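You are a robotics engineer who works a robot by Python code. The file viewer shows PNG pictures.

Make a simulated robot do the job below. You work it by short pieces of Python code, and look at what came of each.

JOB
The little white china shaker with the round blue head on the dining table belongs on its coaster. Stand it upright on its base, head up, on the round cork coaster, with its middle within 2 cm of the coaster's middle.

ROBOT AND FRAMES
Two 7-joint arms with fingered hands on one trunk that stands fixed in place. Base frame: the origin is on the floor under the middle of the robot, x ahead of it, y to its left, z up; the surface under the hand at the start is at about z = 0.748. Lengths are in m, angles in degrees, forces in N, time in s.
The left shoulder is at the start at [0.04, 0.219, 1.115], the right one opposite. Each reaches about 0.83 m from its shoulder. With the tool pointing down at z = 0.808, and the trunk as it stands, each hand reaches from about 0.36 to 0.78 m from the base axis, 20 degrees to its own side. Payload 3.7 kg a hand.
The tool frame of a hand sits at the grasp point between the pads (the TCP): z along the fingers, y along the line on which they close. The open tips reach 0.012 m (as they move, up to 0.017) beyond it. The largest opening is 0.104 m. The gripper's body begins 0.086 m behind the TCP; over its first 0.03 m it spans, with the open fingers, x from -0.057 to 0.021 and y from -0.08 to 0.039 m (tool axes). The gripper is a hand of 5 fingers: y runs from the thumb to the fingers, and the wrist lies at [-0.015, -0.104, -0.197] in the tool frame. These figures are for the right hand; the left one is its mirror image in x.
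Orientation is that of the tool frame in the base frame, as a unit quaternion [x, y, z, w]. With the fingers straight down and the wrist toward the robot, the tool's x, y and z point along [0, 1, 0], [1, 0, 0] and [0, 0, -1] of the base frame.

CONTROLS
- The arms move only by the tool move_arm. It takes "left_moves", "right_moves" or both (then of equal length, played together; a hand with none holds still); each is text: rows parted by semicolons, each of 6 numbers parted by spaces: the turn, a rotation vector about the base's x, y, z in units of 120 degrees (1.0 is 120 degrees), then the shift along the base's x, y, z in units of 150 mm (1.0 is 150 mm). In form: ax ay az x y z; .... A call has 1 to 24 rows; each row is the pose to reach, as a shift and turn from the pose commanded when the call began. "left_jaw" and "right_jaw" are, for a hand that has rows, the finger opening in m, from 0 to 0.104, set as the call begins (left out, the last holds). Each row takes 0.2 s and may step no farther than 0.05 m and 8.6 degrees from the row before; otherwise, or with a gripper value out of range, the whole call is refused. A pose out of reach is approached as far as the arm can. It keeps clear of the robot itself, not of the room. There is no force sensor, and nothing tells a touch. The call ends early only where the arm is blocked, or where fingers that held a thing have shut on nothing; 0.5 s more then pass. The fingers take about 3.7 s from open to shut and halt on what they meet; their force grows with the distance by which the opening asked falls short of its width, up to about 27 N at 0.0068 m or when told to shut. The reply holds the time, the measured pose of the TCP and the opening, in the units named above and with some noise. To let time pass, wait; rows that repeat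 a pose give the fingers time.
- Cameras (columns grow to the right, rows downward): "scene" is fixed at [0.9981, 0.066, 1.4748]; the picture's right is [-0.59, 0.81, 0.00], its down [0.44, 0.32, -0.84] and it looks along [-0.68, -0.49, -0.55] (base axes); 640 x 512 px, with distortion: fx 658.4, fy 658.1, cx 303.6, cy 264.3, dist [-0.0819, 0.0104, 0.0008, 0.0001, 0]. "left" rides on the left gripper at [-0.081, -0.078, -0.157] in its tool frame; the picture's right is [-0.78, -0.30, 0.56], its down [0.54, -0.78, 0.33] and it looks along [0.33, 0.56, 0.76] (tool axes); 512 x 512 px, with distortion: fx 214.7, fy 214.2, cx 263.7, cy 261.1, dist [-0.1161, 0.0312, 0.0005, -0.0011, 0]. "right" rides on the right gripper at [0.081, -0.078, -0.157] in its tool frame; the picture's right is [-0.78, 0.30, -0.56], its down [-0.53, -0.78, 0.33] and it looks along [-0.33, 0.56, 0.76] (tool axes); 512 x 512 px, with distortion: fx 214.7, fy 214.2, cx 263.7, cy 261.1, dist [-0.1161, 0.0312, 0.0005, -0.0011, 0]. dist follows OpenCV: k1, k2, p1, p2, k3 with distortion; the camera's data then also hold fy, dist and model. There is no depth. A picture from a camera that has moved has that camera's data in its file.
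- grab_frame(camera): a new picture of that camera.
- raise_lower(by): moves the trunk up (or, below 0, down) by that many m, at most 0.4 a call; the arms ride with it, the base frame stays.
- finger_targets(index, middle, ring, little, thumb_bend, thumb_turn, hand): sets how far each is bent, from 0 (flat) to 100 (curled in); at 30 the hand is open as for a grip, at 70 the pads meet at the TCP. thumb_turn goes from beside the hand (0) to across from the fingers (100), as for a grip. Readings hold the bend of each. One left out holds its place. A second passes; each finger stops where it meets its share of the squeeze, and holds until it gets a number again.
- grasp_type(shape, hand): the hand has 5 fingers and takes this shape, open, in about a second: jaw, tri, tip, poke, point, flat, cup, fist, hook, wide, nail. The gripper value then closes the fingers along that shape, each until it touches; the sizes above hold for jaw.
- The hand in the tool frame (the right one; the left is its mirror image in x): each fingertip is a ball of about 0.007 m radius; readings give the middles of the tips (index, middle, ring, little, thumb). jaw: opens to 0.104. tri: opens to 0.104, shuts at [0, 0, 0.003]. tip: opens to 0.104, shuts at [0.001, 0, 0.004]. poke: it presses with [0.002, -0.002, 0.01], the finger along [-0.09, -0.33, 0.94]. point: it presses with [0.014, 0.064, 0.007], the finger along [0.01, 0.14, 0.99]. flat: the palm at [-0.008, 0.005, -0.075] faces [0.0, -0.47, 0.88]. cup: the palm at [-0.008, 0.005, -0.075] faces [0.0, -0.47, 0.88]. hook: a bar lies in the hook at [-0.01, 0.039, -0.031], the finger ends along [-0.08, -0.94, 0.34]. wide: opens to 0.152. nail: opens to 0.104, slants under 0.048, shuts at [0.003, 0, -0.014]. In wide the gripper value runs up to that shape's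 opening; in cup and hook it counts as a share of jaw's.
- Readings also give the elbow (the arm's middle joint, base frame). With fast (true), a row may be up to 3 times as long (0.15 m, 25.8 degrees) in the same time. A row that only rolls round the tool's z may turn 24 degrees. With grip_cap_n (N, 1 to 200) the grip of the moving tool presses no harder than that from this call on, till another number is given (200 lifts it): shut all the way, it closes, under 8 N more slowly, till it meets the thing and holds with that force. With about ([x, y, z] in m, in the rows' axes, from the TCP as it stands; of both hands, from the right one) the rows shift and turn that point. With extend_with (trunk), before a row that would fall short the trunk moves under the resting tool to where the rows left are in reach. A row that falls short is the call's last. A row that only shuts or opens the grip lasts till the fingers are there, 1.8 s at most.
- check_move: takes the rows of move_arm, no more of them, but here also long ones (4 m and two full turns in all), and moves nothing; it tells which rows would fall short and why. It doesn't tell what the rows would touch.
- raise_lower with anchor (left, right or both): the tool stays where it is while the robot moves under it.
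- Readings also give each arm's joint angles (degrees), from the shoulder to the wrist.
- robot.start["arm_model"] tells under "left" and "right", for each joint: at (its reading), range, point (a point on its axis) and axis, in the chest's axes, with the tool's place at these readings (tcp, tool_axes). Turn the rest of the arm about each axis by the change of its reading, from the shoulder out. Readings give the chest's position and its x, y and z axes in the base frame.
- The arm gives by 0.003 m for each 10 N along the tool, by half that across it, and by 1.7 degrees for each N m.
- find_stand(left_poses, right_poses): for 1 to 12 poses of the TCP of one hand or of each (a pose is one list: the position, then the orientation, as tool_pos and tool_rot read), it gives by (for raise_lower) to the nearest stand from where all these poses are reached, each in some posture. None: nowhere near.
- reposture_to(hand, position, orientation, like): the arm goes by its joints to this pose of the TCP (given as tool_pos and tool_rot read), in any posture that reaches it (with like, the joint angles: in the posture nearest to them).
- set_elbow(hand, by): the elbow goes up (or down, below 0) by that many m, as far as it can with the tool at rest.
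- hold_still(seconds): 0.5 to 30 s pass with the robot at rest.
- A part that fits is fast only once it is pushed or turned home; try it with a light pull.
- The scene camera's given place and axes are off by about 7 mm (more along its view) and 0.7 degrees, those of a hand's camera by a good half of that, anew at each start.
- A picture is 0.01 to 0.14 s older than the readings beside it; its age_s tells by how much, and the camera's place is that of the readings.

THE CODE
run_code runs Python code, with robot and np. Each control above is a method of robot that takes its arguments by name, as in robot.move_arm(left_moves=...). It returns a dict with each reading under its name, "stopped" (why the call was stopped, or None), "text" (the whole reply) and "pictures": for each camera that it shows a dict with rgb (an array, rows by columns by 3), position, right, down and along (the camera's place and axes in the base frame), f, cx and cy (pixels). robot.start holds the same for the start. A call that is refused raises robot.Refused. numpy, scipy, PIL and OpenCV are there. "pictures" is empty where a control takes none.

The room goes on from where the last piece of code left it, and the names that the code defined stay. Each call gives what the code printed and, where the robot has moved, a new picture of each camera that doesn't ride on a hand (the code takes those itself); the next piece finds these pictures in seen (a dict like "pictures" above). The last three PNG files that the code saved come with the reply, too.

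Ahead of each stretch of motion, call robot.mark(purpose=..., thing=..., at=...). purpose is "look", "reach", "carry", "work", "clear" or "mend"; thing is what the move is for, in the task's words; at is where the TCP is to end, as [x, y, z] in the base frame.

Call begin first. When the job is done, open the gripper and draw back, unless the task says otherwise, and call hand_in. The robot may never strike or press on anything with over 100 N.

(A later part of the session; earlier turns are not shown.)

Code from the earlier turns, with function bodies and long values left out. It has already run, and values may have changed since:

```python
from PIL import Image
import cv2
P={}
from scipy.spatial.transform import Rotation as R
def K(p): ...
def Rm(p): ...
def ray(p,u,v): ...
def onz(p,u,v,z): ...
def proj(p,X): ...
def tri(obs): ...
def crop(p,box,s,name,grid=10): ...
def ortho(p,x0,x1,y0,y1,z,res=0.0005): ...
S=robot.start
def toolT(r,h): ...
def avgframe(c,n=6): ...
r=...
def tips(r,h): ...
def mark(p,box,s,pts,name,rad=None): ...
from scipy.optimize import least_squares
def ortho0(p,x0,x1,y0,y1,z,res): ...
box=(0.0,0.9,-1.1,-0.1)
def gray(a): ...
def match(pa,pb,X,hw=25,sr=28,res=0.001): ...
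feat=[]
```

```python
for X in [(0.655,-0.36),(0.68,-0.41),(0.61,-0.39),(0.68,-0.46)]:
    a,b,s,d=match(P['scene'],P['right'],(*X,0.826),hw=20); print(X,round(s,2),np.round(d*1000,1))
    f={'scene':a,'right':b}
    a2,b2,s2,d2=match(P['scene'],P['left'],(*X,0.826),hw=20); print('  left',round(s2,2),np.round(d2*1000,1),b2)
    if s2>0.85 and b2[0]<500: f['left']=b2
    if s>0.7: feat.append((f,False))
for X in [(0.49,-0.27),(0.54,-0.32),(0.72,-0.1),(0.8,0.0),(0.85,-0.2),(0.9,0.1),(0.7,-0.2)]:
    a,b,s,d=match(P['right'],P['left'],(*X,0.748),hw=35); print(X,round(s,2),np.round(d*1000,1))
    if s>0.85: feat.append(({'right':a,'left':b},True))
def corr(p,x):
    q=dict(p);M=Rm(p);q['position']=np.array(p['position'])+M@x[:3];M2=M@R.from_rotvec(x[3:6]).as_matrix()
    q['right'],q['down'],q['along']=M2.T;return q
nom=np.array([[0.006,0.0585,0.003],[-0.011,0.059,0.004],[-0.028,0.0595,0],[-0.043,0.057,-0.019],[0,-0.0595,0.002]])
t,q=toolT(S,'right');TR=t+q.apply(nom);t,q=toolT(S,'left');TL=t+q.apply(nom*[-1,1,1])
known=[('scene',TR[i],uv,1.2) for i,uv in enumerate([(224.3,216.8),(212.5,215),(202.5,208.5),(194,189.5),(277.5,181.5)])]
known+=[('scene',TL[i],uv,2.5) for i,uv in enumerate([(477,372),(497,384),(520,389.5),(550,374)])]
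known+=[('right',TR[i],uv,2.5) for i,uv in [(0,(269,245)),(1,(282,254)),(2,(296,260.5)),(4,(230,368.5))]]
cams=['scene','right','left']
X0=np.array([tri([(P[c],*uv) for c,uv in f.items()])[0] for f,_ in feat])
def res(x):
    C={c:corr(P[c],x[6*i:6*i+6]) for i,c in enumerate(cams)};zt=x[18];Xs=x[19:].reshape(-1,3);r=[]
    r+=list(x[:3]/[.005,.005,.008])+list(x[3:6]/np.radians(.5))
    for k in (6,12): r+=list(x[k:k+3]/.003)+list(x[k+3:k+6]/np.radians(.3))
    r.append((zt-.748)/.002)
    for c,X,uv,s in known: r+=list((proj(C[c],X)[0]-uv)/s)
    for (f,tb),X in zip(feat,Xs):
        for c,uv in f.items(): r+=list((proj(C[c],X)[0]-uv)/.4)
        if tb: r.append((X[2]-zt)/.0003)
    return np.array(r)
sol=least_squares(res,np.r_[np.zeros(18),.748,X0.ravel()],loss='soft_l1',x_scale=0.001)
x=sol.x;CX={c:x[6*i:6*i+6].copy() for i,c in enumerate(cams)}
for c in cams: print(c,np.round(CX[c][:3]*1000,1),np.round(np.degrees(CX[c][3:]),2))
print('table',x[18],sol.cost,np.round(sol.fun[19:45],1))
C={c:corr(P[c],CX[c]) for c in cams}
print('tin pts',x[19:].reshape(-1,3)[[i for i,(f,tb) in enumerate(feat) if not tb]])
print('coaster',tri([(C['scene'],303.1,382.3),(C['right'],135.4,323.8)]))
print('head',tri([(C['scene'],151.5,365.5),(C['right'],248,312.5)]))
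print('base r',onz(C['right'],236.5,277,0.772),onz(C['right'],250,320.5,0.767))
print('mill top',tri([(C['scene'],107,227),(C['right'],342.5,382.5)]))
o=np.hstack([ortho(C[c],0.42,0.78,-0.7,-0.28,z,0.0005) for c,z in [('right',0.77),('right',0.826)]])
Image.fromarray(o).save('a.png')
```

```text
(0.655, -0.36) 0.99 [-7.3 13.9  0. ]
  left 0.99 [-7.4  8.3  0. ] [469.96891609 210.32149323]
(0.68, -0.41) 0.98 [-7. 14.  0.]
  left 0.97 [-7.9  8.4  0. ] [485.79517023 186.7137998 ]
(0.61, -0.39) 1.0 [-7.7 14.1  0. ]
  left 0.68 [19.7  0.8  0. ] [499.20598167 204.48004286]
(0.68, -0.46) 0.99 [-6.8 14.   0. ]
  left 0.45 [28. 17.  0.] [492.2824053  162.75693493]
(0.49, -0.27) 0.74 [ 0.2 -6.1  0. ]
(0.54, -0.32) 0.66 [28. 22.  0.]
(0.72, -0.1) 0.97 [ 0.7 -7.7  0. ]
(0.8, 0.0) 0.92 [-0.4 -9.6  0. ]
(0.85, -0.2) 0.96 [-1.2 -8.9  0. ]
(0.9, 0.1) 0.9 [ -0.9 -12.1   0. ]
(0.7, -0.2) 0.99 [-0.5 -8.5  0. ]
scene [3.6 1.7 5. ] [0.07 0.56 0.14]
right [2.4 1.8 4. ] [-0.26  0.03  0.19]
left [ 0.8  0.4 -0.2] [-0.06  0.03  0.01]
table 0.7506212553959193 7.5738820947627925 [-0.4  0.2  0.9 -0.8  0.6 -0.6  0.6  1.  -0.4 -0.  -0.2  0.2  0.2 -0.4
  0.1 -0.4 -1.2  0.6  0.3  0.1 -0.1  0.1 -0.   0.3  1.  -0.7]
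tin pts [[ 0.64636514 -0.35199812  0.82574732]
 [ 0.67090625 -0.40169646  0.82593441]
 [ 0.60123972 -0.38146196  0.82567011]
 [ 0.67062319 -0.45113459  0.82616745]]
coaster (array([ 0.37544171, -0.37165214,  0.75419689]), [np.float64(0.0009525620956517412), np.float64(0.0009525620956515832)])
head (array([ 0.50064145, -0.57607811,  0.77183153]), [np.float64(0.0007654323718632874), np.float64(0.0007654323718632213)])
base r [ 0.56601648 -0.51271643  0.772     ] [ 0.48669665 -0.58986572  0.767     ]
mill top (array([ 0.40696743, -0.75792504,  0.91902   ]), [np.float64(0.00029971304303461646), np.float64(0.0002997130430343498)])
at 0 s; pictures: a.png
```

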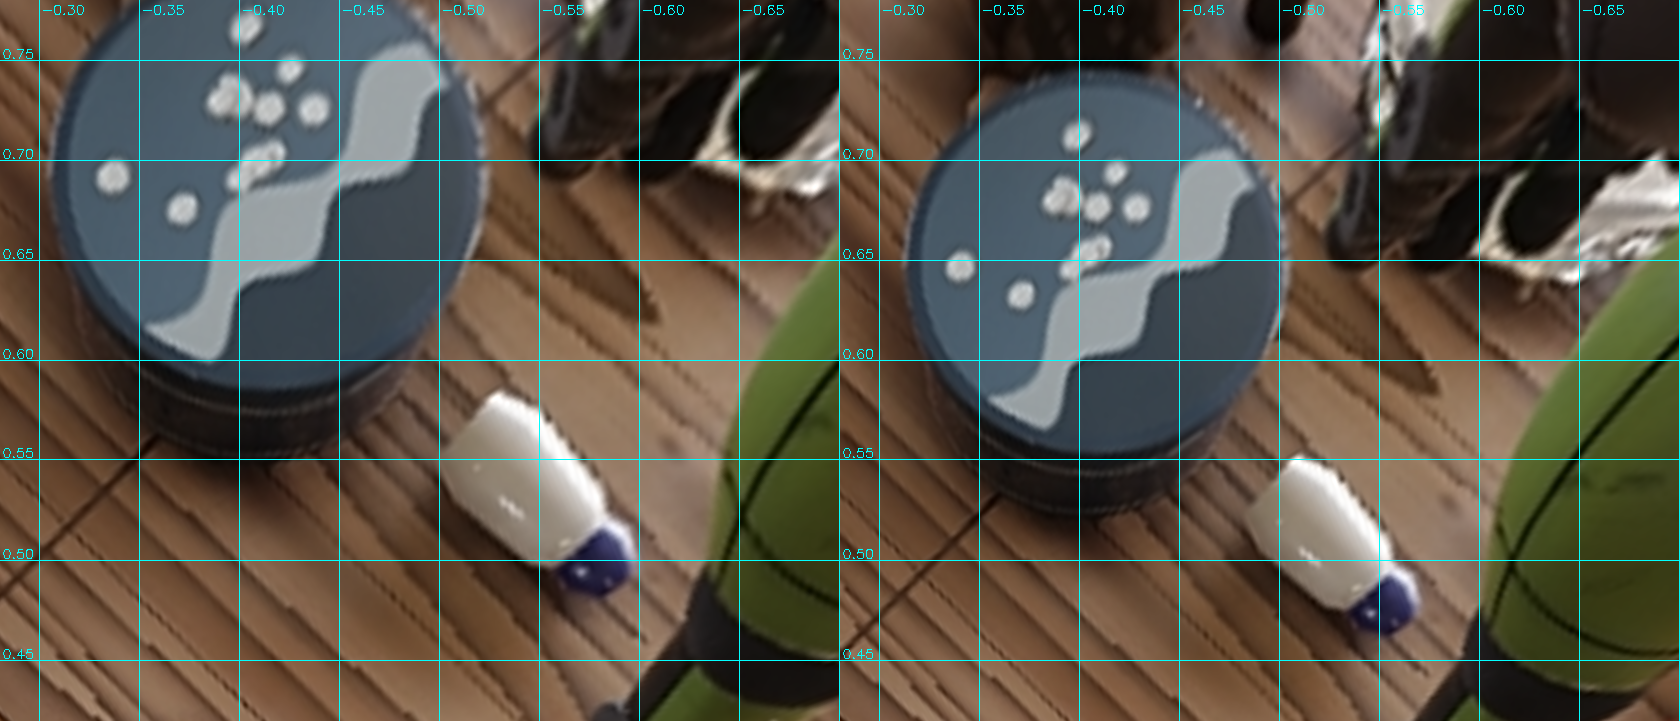

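```python
rows=[]
for z in [0.80,0.86,0.92]:
    rows.append(np.hstack([ortho(C[c],0.0,0.6,-0.6,0.15,z,0.0012) for c in ['scene','right','left']]))
Image.fromarray(np.vstack(rows)).save('a.png')
# silhouette fit
def c2p(pts,box,s): return np.array(pts)/s+np.array(box[:2])-.5
sr=c2p([(232,208),(228,260),(230,310),(258,385),(290,465),(324,548),(368,590),(375,640),(405,680),(445,708),(490,710),(530,692),(552,640),(556,590),(528,538),(534,480),(515,385),(497,310),(478,235),(450,195),(416,156),(385,156),(310,185)],(210,262),12)
ss=c2p([(205,748),(180,690),(178,640),(192,560),(210,460),(226,380),(240,340),(243,290),(275,240),(335,193),(385,177),(440,187),(490,228),(526,275),(532,325),(558,385),(576,470),(590,560),(602,650),(598,695)],(120,340),12)
def prof(x):
    L,rb,rm,sm,rs,s2,rn,sn,rh,sh=x[6:16]
    return [(0,rb),(sm,rm),(s2,rs),(sn,rn)],[(sn,rn),(sh,rh),(sh+(L-sh)*.55,rh*.8),(L,rh*.3)]
def axis(x): return np.array([np.cos(x[3])*np.cos(x[4]),np.sin(x[3])*np.cos(x[4]),np.sin(x[4])])
def rings(b,a,pr,n=48):
    e1=np.cross(a,[0.01,0.02,1]) if abs(a[2])<.9 else np.cross(a,[1,0,0]);e1/=np.linalg.norm(e1);e2=np.cross(a,e1);th=np.linspace(0,2*np.pi,n,endpoint=False)
    return np.vstack([b+a*s+r*(np.outer(np.cos(th),e1)+np.outer(np.sin(th),e2)) for s,r in pr])
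def hulls(p,b,a,prs): return [cv2.convexHull(proj(p,rings(b,a,pr)).astype('f4')) for pr in prs]
def sd(H,pts): return np.array([max(cv2.pointPolygonTest(h,(float(u),float(v)),True) for h in H) for u,v in pts])
x0=np.array([.566,-.513,.778,np.radians(-136),np.radians(-5),0,.108,.021,.027,.018,.022,.07,.016,.081,.017,.092])
def rs_(x):
    return np.r_[sd(hulls(C['right'],x[:3],axis(x),prof(x)),sr),sd(hulls(C['scene'],x[:3],axis(x),prof(x)),ss),(x-x0)/np.r_[[.02]*3,.3,.2,1,[.01]*10]]
s2=least_squares(rs_,x0,diff_step=None,jac=lambda x:np.array([(rs_(x+e*2e-4)-rs_(x-e*2e-4))/4e-4 for e in np.eye(16)]).T)
XS=s2.x;print(np.round(XS,4),np.degrees(XS[3:5]),np.round(s2.fun,1))
def ov(p,box,s,b,a,prs):
    im=crop(p,box,s,None)
    for h in hulls(p,b,a,prs): cv2.polylines(im,[((h[:,0]+.5-box[:2])*s).astype(int)],True,(255,0,0),1)
    return im
Image.fromarray(np.hstack([ov(C['scene'],(120,340,190,410),10,XS[:3],axis(XS),prof(XS)),ov(C['right'],(210,262,280,332),10,XS[:3],axis(XS),prof(XS))])).save('b.png')
```

```text
[ 0.5625 -0.5091  0.7805 -2.3116 -0.1079  0.      0.1114  0.0194  0.026
  0.0196  0.022   0.0699  0.0167  0.0813  0.019   0.0923] [-132.44456434   -6.18072487] [-0.1 -0.1  0.1 -0.  -0.2 -0.2 -0.   0.   0.2 -0.2  0.2 -0.4  0.1 -0.1
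 -0.   0.  -0.2 -0.2 -0.2 -0.2  0.2 -0.2  0.2  0.   0.1 -0.1  0.1  0.3
  0.2 -0.1 -0.2 -0.1  0.3 -0.1 -0.   0.1 -0.1  0.1 -0.  -0.2  0.1  0.2
 -0.1 -0.2  0.2  0.1  0.2 -0.1  0.   0.3 -0.2 -0.1  0.2  0.  -0.   0.1
  0.   0.2  0. ]
at 0 s; pictures: a.png, b.png
```

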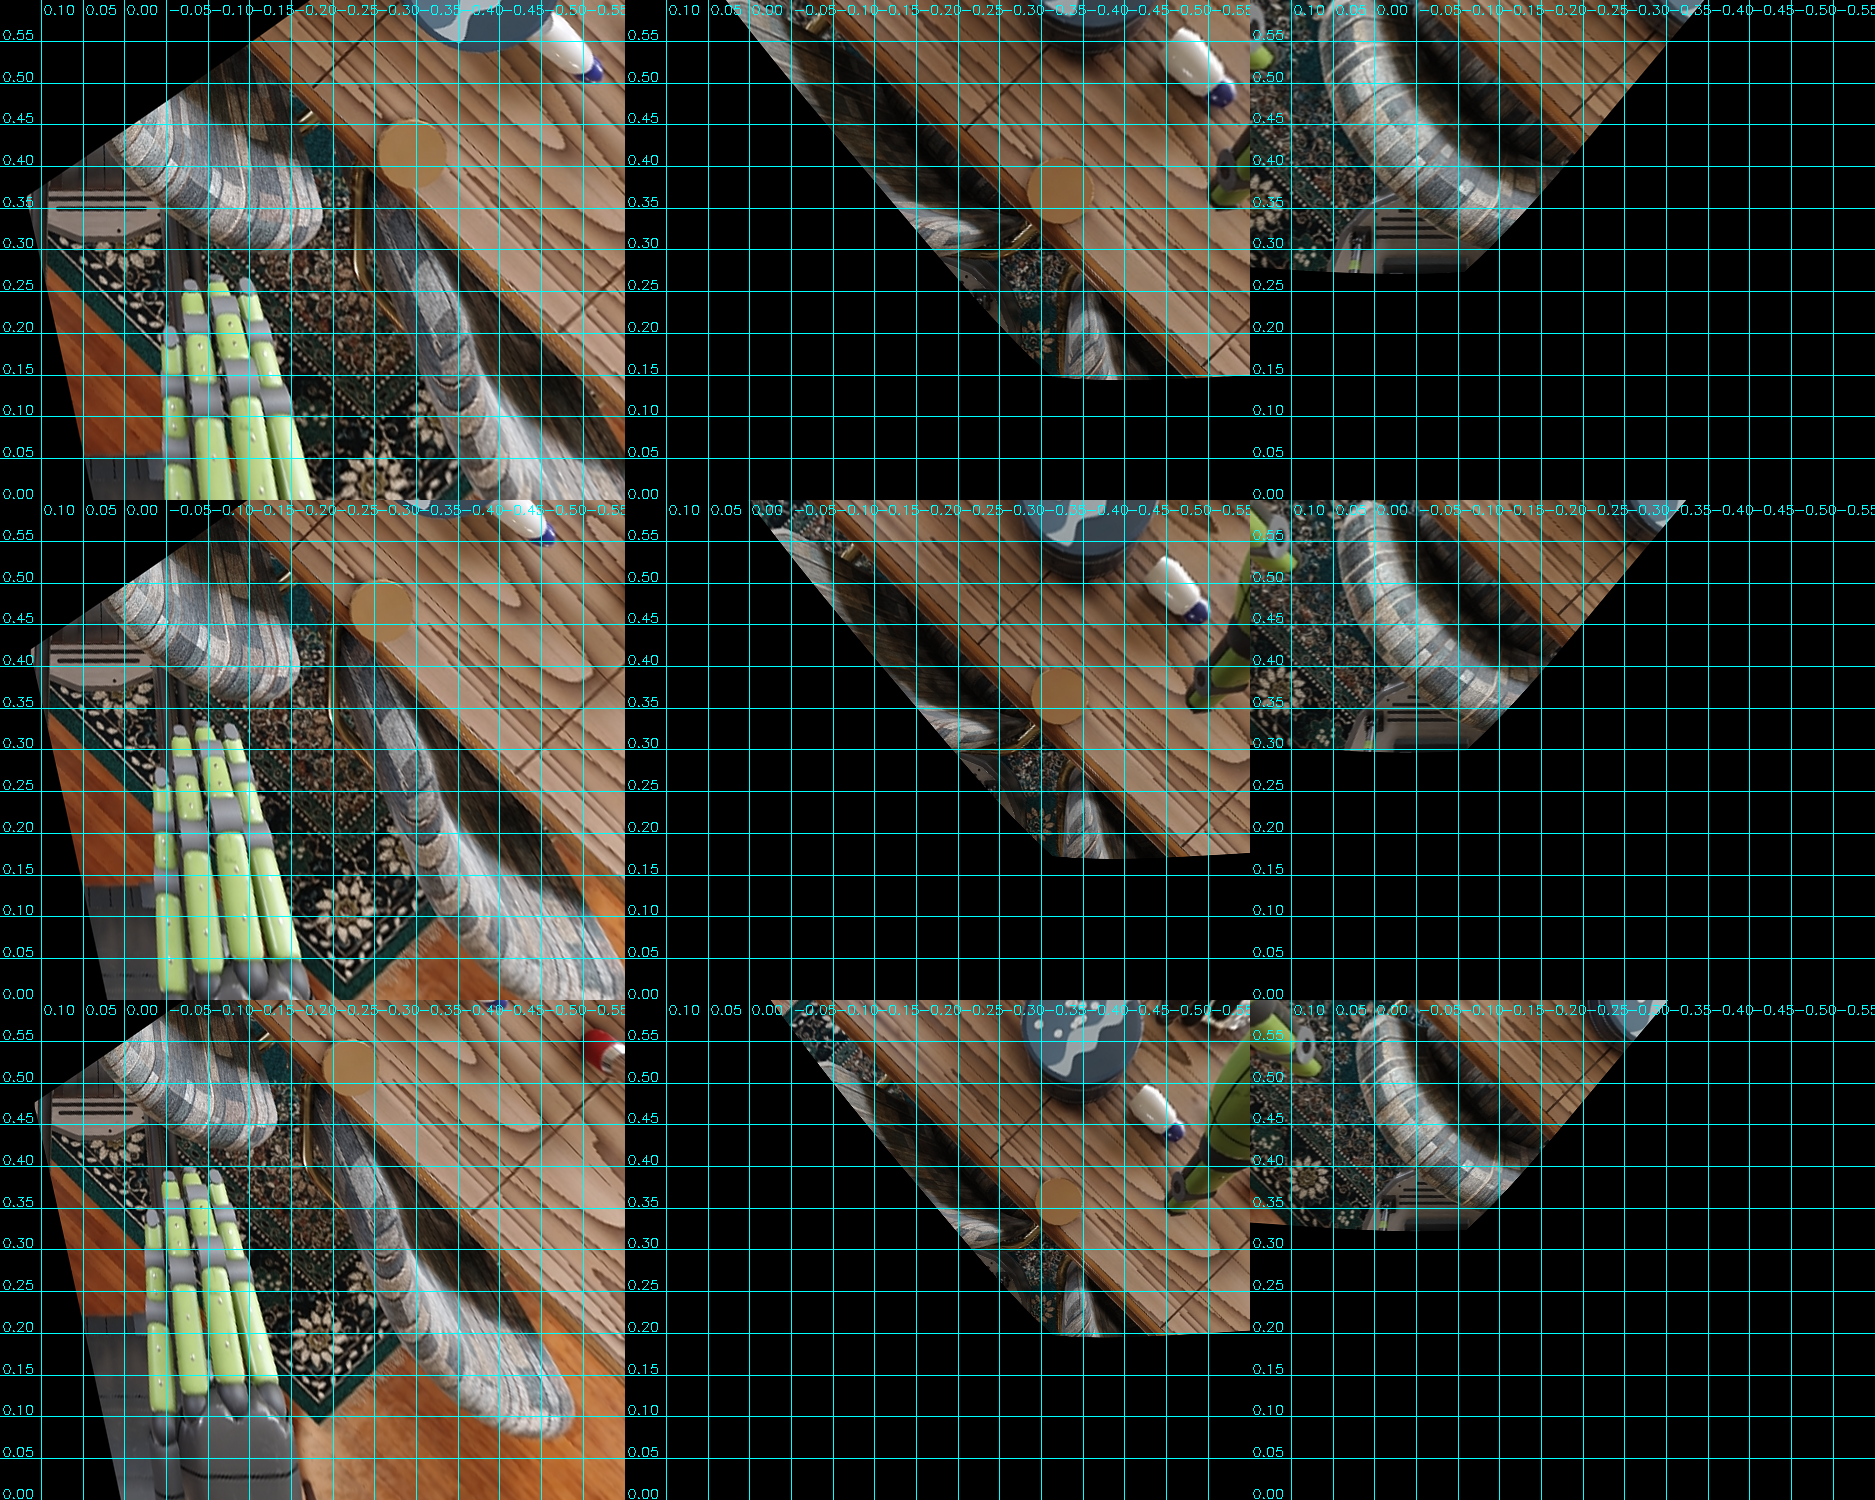

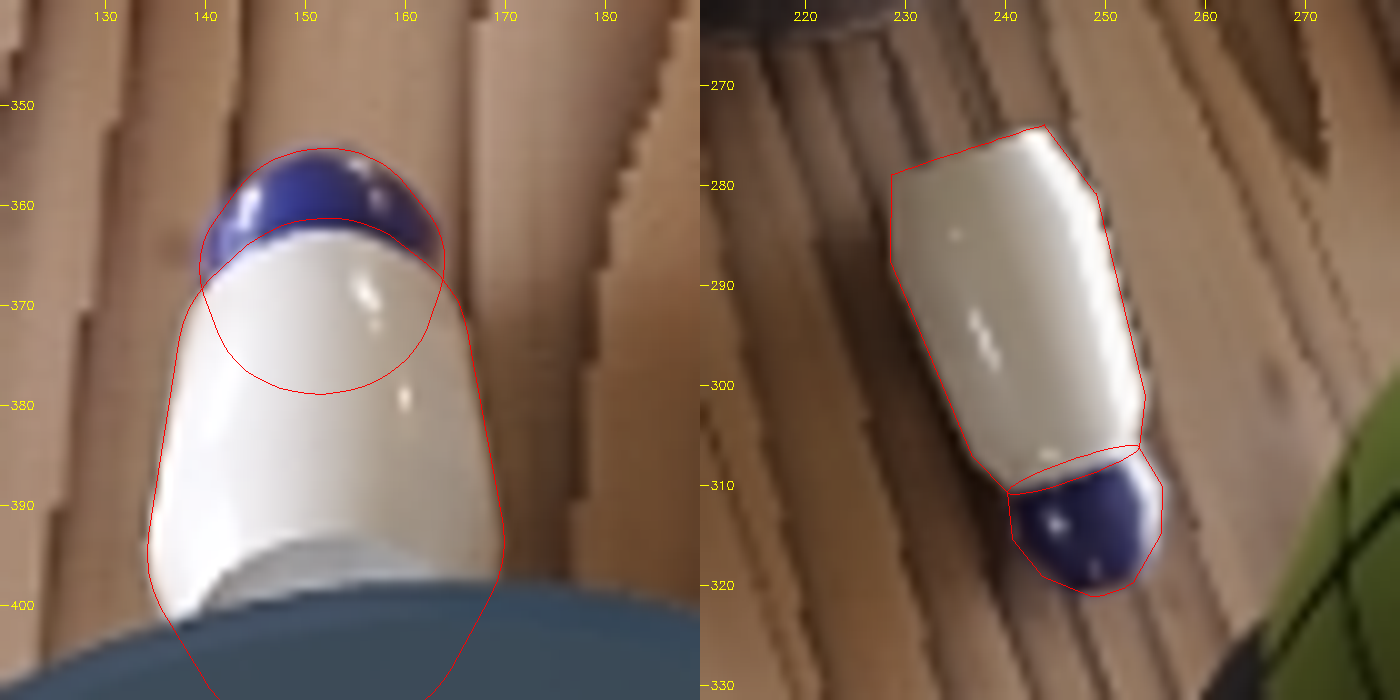

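```python
AM=S['arm_model']['right'];q0=np.array(AM['at']);rng=np.array(AM['range'])
JP=np.array(AM['point']);JA=np.array(AM['axis']);JA/=np.linalg.norm(JA,axis=1)[:,None]
CH=np.array(S['chest position']);CA=np.array(S['chest axes']).T
T0=np.array(AM['tool_axes']).T
def rod(a,t):
    Kx=np.array([[0,-a[2],a[1]],[a[2],0,-a[0]],[-a[1],a[0],0]]);return np.eye(3)+np.sin(t)*Kx+(1-np.cos(t))*Kx@Kx
def fk(q,dz=0):
    M=CA.copy();t=CH+[0,0,dz];pts=[]
    for i in range(7):
        pts.append(M@JP[i]+t)
        Ri=rod(JA[i],np.radians(q[i]-q0[i])); t=t+M@(JP[i]-Ri@JP[i]);M=M@Ri
    return M@np.array(AM['tcp'])+t,M@T0,np.array(pts)
def ik(p,M,qi,dz=0,w=1e-4):
    def f(q):
        a,B,_=fk(q,dz);return np.r_[a-p,0.2*R.from_matrix(B@M.T).as_rotvec(),w*np.radians(q-qi)]
    s=least_squares(f,np.clip(qi,rng[:,0]+2.1,rng[:,1]-2.1),bounds=(rng[:,0]+2,rng[:,1]-2),max_nfev=60)
    return s.x,np.linalg.norm(s.fun[:6])
print(fk(q0))
B0=XS[:3].copy();B0[2]-=0.002;A0=axis(np.r_[XS[:4],np.radians(-5)])
ah=A0*[1,1,0];ah/=np.linalg.norm(ah);up=np.array([0,0,1.])
def graspM(th,sgn):
    # th: lean of tool z toward the base of the shaker, from the normal of its axis; sgn=+1 index toward head
    n=-(up-A0*(up@A0));n/=np.linalg.norm(n);th=np.radians(th)
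    z=n*np.cos(th)-A0*np.sin(th);x=sgn*(A0*np.cos(th)+n*np.sin(th));return np.array([x,np.cross(z,x),z]).T
def placeM(th,sgn,yaw):
    h=np.array([np.cos(np.radians(yaw)),np.sin(np.radians(yaw)),0]);th=np.radians(th)
    z=h*np.cos(th)-up*np.sin(th);x=sgn*(up*np.cos(th)+h*np.sin(th));return np.array([x,np.cross(z,x),z]).T
COA=np.array([.3754,-.3717,.754])
sg=0.045
for sgn in (-1,1):
  for th in (20,35):
    q,e=ik(B0+A0*sg,graspM(th,sgn),q0);print('grasp',sgn,th,np.round(q),round(e,4),np.round(fk(q)[2][[3,5]],2).tolist())
    if e>0.003:
        for dz in(-.1,-.2):
            q2,e2=ik(B0+A0*sg,graspM(th,sgn),q0,dz);print('   dz',dz,np.round(q2),round(e2,4))
        continue
    for yaw in range(-140,61,20):
        q2,e=ik(COA+up*sg,placeM(th,sgn,yaw),q);print('   place',yaw,np.round(q2),round(e,4),np.round(fk(q2)[2][[3,5]],2).tolist())
```

```text
(array([ 0.40131364, -0.43978316,  1.06691436]), array([[ 9.37100000e-05,  1.00000374e+00,  5.00000000e-04],
       [ 1.00000851e+00, -5.06000000e-06, -1.40000000e-03],
       [-1.40017000e-03,  5.00000000e-04, -1.00001225e+00]]), array([[ 0.0403932 , -0.1500908 ,  1.1149946 ],
       [ 0.04039337, -0.21859103,  1.11493705],
       [ 0.05515563, -0.30993997,  1.09250167],
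       [ 0.10439052, -0.52385188,  1.05362566],
       [ 0.17150578, -0.51400782,  1.12133476],
       [ 0.29674871, -0.45443649,  1.26416003],
       [ 0.32987425, -0.45453575,  1.22030313]]))
grasp -1 20 [ 15.  46.   9.  76.  44. -57.  34.] 0.0 [[0.11, -0.45, 0.91], [0.39, -0.54, 0.95]]
   place -140 [  19.    0.   -8.   87.  -76. -113.    2.] 0.0 [[0.16, -0.22, 0.82], [0.45, -0.18, 0.88]]
   place -120 [  12.   15.  -25.  103.  -60. -113.    1.] 0.0 [[0.12, -0.29, 0.82], [0.38, -0.16, 0.88]]
   place -100 [   6.   30.  -35.  117.  -48. -107.    5.] 0.0 [[0.09, -0.37, 0.84], [0.3, -0.18, 0.88]]
   place -80 [ -4.  43. -36. 127. -43. -91.   8.] 0.0 [[0.04, -0.43, 0.87], [0.24, -0.21, 0.88]]
   place -60 [-20.  55. -26. 132. -42. -68.  13.] 0.0 [[-0.01, -0.47, 0.93], [0.19, -0.27, 0.88]]
   place -40 [-42.  40.   8. 131. -26. -23. -14.] 0.0 [[-0.11, -0.42, 0.92], [0.17, -0.34, 0.88]]
   place -20 [-52.  52.  17. 123. -11.   3. -21.] 0.0 [[-0.1, -0.47, 0.98], [0.17, -0.41, 0.88]]
   place 0 [-56.  65.  21. 110.  -9.  28. -19.] 0.0 [[-0.06, -0.51, 1.03], [0.2, -0.48, 0.88]]
   place 20 [-36.  93. -16.  96.  20.  54. -42.] 0.0 [[0.06, -0.54, 1.11], [0.24, -0.53, 0.88]]
   place 40 [ -3.  76. -25.  79. -21.  77. -15.] 0.0 [[0.05, -0.52, 1.03], [0.3, -0.57, 0.88]]
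   place 60 [  19.   61.  -25.   61.  134. -107.  170.] 0.0 [[0.11, -0.49, 0.97], [0.38, -0.58, 0.88]]
grasp -1 35 [ 10.  46.  14.  72.  63. -47.  26.] 0.0 [[0.1, -0.45, 0.9], [0.36, -0.57, 0.92]]
   place -140 [  90.   36. -128.   98.   66. -113.   97.] 0.0 [[0.31, -0.39, 1.1], [0.43, -0.19, 0.92]]
   place -120 [  10.   17.  -20.  112.  -48. -113.    6.] 0.0 [[0.11, -0.3, 0.82], [0.36, -0.19, 0.92]]
   place -100 [   9.   39.  -35.  124.  -28. -110.   17.] 0.0 [[0.1, -0.41, 0.87], [0.3, -0.2, 0.92]]
   place -80 [ -6.  45. -25. 133. -25. -89.  10.] 0.0 [[0.03, -0.44, 0.89], [0.25, -0.24, 0.92]]
   place -60 [-26.  49.  -6. 136. -17. -61.   1.] 0.0 [[-0.03, -0.46, 0.92], [0.21, -0.29, 0.92]]
   place -40 [-43.  52.  12. 134.   3. -32. -18.] 0.0 [[-0.08, -0.47, 0.96], [0.19, -0.35, 0.92]]
   place -20 [-64.  68.  28. 125.  20.  -5. -28.] 0.0 [[-0.05, -0.52, 1.05], [0.2, -0.42, 0.92]]
   place 0 [-26. 107. -33. 114.  58.  35. -56.] 0.0 [[0.09, -0.52, 1.18], [0.22, -0.48, 0.92]]
   place 20 [-35. 104. -19. 100.  20.  48. -29.] 0.0 [[0.1, -0.53, 1.16], [0.27, -0.52, 0.92]]
   place 40 [-60. 108.   8.  85.   5.  67. -24.] 0.0 [[0.14, -0.52, 1.15], [0.33, -0.55, 0.92]]
   place 60 [ 62.  74. -91.  70. 150. -90. 170.] 0.0 [[0.13, -0.52, 1.06], [0.39, -0.56, 0.92]]
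grasp 1 20 [  67.   47.  -50.   20.   90. -102. -170.] 0.0656 [[0.26, -0.44, 1.04], [0.5, -0.6, 0.99]]
   dz -0.1 [  80.   47.  -55.   15.   90. -112. -170.] 0.0542
   dz -0.2 [ 102.   47. -122.   15.  143. -113. -170.] 0.0549
grasp 1 35 [  56.   50.  -30.   27.   90. -102. -170.] 0.0764 [[0.23, -0.45, 1.01], [0.46, -0.62, 0.98]]
   dz -0.1 [  70.   51.  -34.   22.   90. -113. -170.] 0.0598
   dz -0.2 [  94.   54.  -88.   19.  129. -113. -170.] 0.0556
at 0 s; pictures: none, as the robot has not moved
```

```python
def sweep(pa,pb,u,v,zs,hw=0.02):
    best=[]
    for z in zs:
        X=onz(pa,u,v,z);bx=(X[0]-hw,X[0]+hw,X[1]-hw,X[1]+hw,z,0.001)
        a=gray(ortho0(pa,*bx));b=gray(ortho0(pb,*bx))
        best.append((float(cv2.matchTemplate(a,b,cv2.TM_CCOEFF_NORMED)[0,0]),np.round(X,3).tolist()))
    return max(best)
for uv in [(410,388),(430,388),(450,398),(470,412),(490,435),(510,465),(525,495),(460,430),(480,470)]:
    print(uv,sweep(C['scene'],C['left'],*uv,np.arange(.68,.92,.004)))
def rows(poses,p0,M0):
    out=[]
    for p,M in poses:
        rv=R.from_matrix(M@M0.T).as_rotvec(degrees=True)/120;d=(p-p0)/.15
        out.append(' '.join('%.5f'%v for v in np.r_[rv,d]))
    return '; '.join(out)
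cmd=[np.array(S['right_tool_pos']),R.from_quat([1,1,0,0]).as_matrix()]
TH=35;sg=0.052
MG=graspM(TH,-1);PG=B0+A0*sg;PG[2]=0.75+0.031
PRE=PG-MG[:,2]*0.05+up*0.025
MP=placeM(TH,-1,-60);PP=COA+up*sg
print(PG,PRE,np.degrees(R.from_matrix(MG@cmd[1].T).magnitude()),np.degrees(R.from_matrix(MP@MG.T).magnitude()))
r=robot.check_move(right_moves=rows([(PRE,MG),(PG,MG),(PG+up*.08,MG),(PP+up*.06,MP),(PP,MP),(PP+up*.12-MP[:,2]*.04,MP)],*cmd))
print(r)
```

```text
(410, 388) (1.0, [0.339, -0.21, 0.804])
(430, 388) (1.0, [0.314, -0.189, 0.796])
(450, 398) (1.0, [0.276, -0.169, 0.756])
(470, 412) (1.0, [0.234, -0.147, 0.704])
(490, 435) (0.6405896544456482, [0.364, -0.077, 0.812])
(510, 465) (0.6399716138839722, [0.397, -0.037, 0.812])
(525, 495) (0.6442998647689819, [0.43, -0.005, 0.812])
(460, 430) (0.5762246251106262, [0.368, -0.117, 0.8])
(480, 470) (0.2834605276584625, [0.423, -0.066, 0.808])
[ 0.52749952 -0.54735431  0.781     ] [ 0.50580941 -0.57107094  0.84430222] 57.68108387689193 113.94803892926642
{'stopped': None, 'text': 'right hand would fall short: row 4, 6 (row 4: joint 4 at its end (1 is at the shoulder); short by 0.01 m and 5.0 degrees; the last pose is in reach with the trunk moved by -0.25 m; with extend_with the robot looks for a place from which the rows are in reach)\nright fingertips at the last pose, as now bent (base frame): [[0.408, -0.313, 0.942], [0.414, -0.322, 0.955], [0.417, -0.328, 0.971], [0.412, -0.322, 0.994], [0.308, -0.374, 0.947]]', 'right hand would fall short': 'row 4, 6 (row 4: joint 4 at its end (1 is at the shoulder); short by 0.01 m and 5.0 degrees; the last pose is in reach with the trunk moved by -0.25 m; with extend_with the robot looks for a place from which the rows are in reach)', 'right fingertips at the last pose, as now bent (base frame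)': [[0.408, -0.313, 0.942], [0.414, -0.322, 0.955], [0.417, -0.328, 0.971], [0.412, -0.322, 0.994], [0.308, -0.374, 0.947]], 'pictures': {}}
at 0 s; pictures: scene
```

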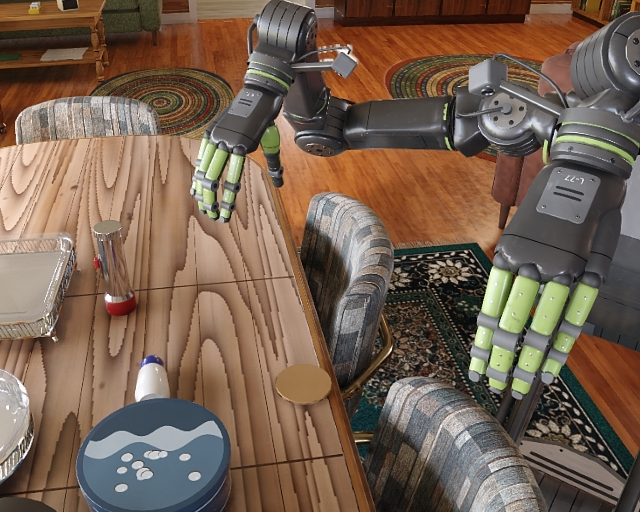

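```python
for yaw in (-75,-65,-55):
    MP=placeM(TH,-1,yaw)
    r=robot.check_move(right_moves=rows([(PRE,MG),(PG,MG),(PG+up*.06,MG),(PP+up*.04,MP),(PP+up*.03,MP),(PP+up*.02,MP),(PP,MP),(PP+up*.05,placeM(TH,-1,yaw+15)),(PP+up*.1,placeM(TH,-1,yaw+35))],*cmd))
    print(yaw,r['text'].split('\n')[0])
```

```text
-75 right hand would fall short: row 8, 9 (row 8: joint 4 at its end (1 is at the shoulder); short by 0.004 m and 1.0 degrees; the last pose is in reach with the trunk moved by 0.05 m; with extend_with the robot looks for a place from which the rows are in reach)
-65 every row is in reach
-55 every row is in reach
at 0 s; pictures: scene
```

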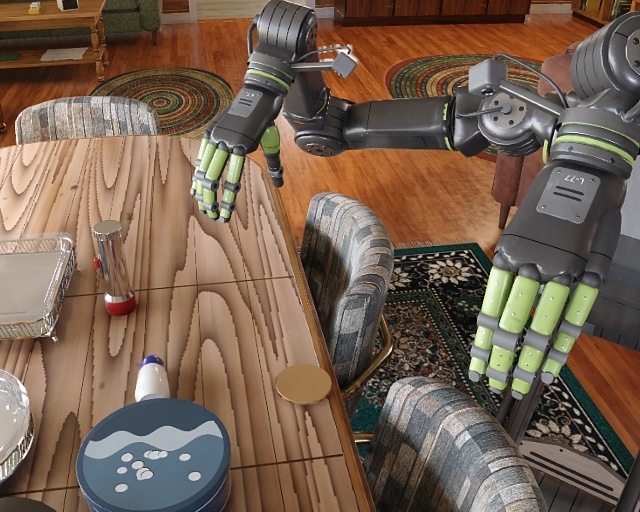

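```python
def ease(t): return t*t*(3-2*t)
def slerp(Ma,Mb,t): return R.from_rotvec(R.from_matrix(Mb@Ma.T).as_rotvec()*t).as_matrix()@Ma
def bez(ps,t):
    ps=[np.array(p,float) for p in ps]
    while len(ps)>1: ps=[a*(1-t)+b*t for a,b in zip(ps[:-1],ps[1:])]
    return ps[0]
def path(ctrl,M,n):
    return [(bez([cmd[0]]+ctrl,ease(i/n)),slerp(cmd[1],M,ease(i/n))) for i in range(1,n+1)]
def steps(ps):
    a=[tuple(cmd)]+ps
    return max(np.linalg.norm(q[0]-p[0]) for p,q in zip(a,a[1:])),max(np.degrees(R.from_matrix(q[1]@p[1].T).magnitude()) for p,q in zip(a,a[1:]))
def go(ps,**kw):
    global last
    r=robot.move_arm(right_moves=rows(ps,*cmd),**kw);last=r
    cmd[0],cmd[1]=ps[-1][0].copy(),ps[-1][1].copy()
    t,q=toolT(r,'right')
    print('stopped',r['stopped'],'err mm',np.round((t-cmd[0])*1000,1),'deg',np.round(R.from_matrix(q.as_matrix()@cmd[1].T).as_rotvec(degrees=True),2))
    print('\n'.join(l for l in r['text'].split('\n') if not l.startswith('left')))
    return r
ps=path([PRE+(PRE-PG)*1.0,PRE],MG,12);print(steps(ps))
chk=robot.check_move(right_moves=rows(ps,*cmd))['text'];print(chk)
assert chk.startswith('every')
robot.mark(purpose='reach',thing='white china shaker',at=PG.tolist())
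r1=go(ps,right_jaw=0.08)
H1,_=avgframe('right');S1,_=avgframe('scene')
c=corr(H1,CX['right'])
Image.fromarray(ov(c,(130,190,380,440),4,XS[:3],axis(XS),prof(XS))).save('a.png')
Image.fromarray(H1['rgb']).resize((1024,1024),Image.LANCZOS).save('b.png')
```

```text
(np.float64(0.04075881355620741), np.float64(7.143374970865093))
every row is in reach
right fingertips at the last pose, as now bent (base frame): [[0.552, -0.605, 0.845], [0.544, -0.615, 0.834], [0.534, -0.627, 0.826], [0.516, -0.643, 0.831], [0.462, -0.53, 0.842]]
stopped None err mm [-1.7  1.1  0.2] deg [0.06 0.15 0.06]
clock: 3.6
right_tool_pos: [0.5041, -0.57, 0.8445]
right_tool_rot: [0.86, 0.379, 0.312, -0.139]
right_grip_width: 0.0813
right_shape: jaw
right_bend: [39.0, 39.0, 39.0, 39.0, 39.0, 99.0]
right_fingertips: [[0.0064, 0.0472, 0.0044], [-0.0107, 0.0473, 0.0039], [-0.027, 0.048, 0.0002], [-0.0417, 0.0489, -0.0148], [-0.0004, -0.048, 0.0028]]
right_joint angles: [11.5, 42.6, 30.7, 78.6, 56.4, -65.2, 22.8]
right_elbow: [0.1005, -0.4422, 0.8971]
right joints allow a turn about the tool's z of: [110.0, -70.0]
trunk travel left (down, up): [-0.352, 0.119]
chest position: [0.0028, -0.003, 1.118]
chest axes: [[1.0, 0.0, -0.0017], [0.0, 1.0, 0.0024], [0.0017, -0.0024, 1.0]]
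at 4 s; pictures: scene, a.png, b.png
```

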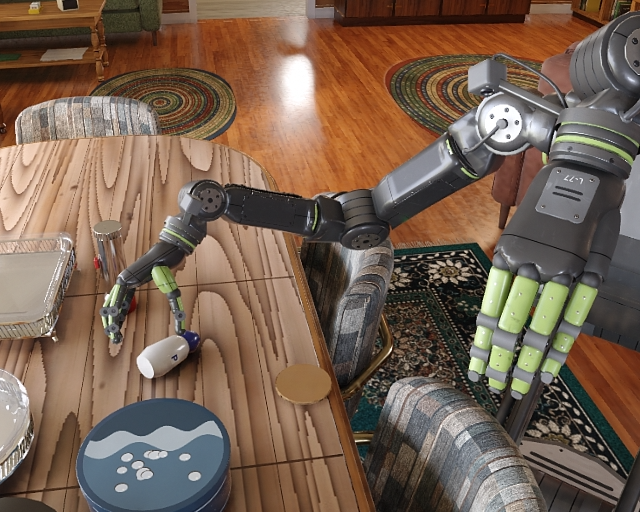

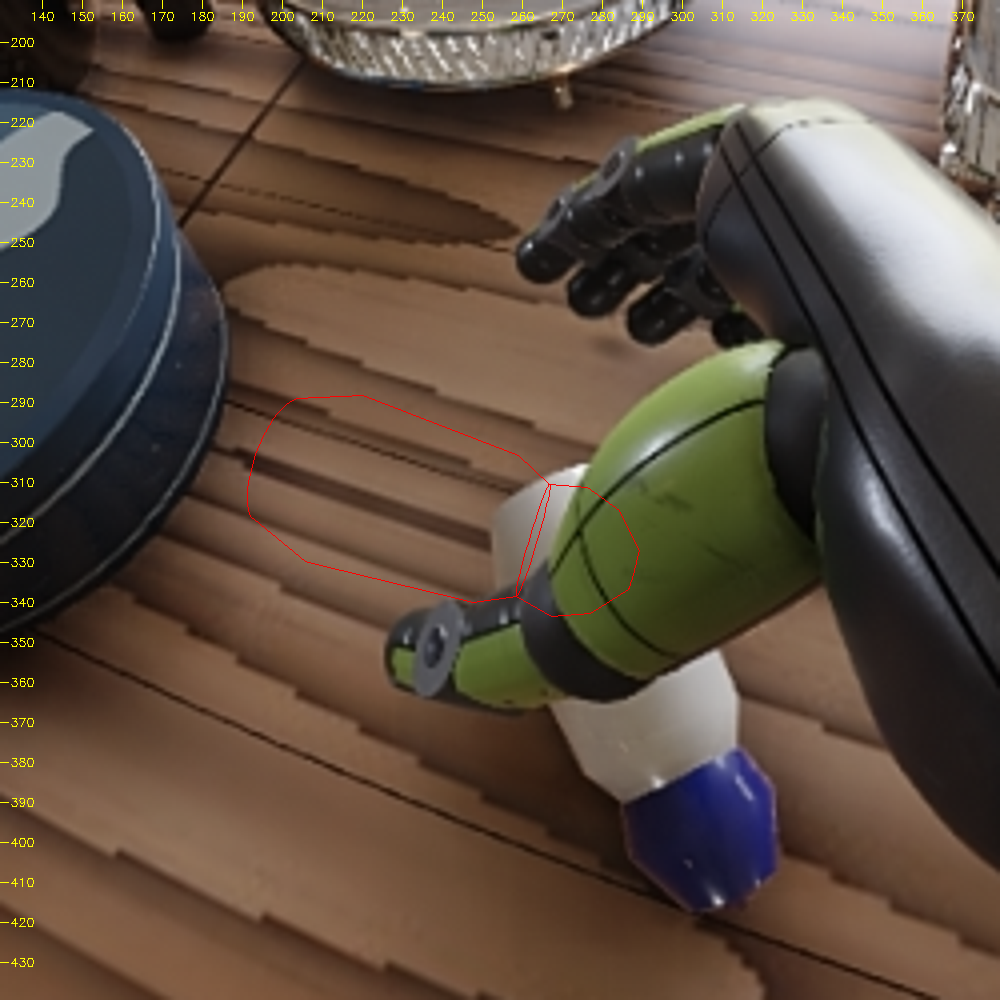

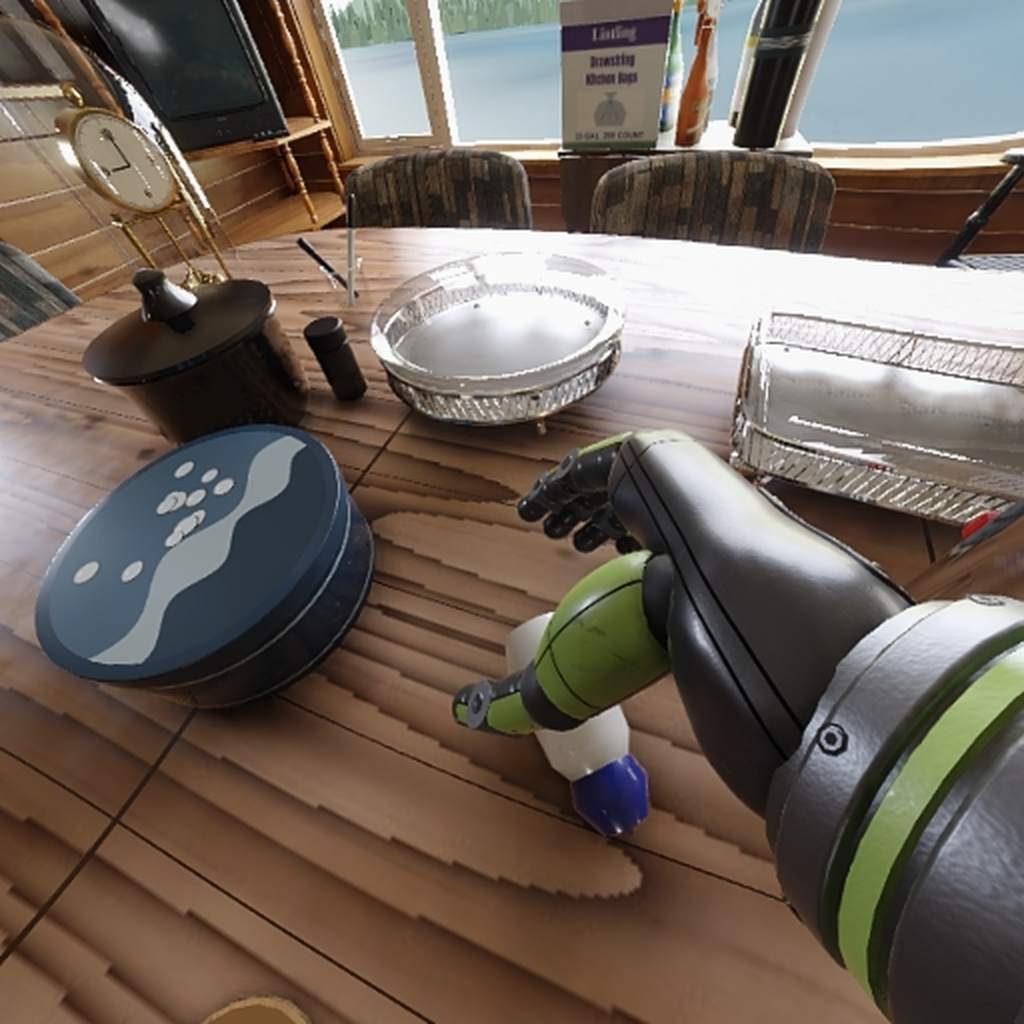

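```python
import time
time.sleep(1.0)
H1b,_=avgframe('right');S1b,_=avgframe('scene')
print('diff',np.abs(S1b['rgb'][325:385,130:205].astype(float)-S1['rgb'][325:385,130:205]).mean(),np.abs(S1b['rgb'][325:385,210:270].astype(float)-S1['rgb'][325:385,210:270]).mean())
crop(S1b,(125,315,215,390),11,'a.png')
crop(H1b,(235,295,340,425),8,'b.png')
crop(S1b,(270,150,420,330),6,'c.png')
```

```text
diff 0.34985185185185186 0.35712962962962963
at 4 s; pictures: a.png, b.png, c.png
```

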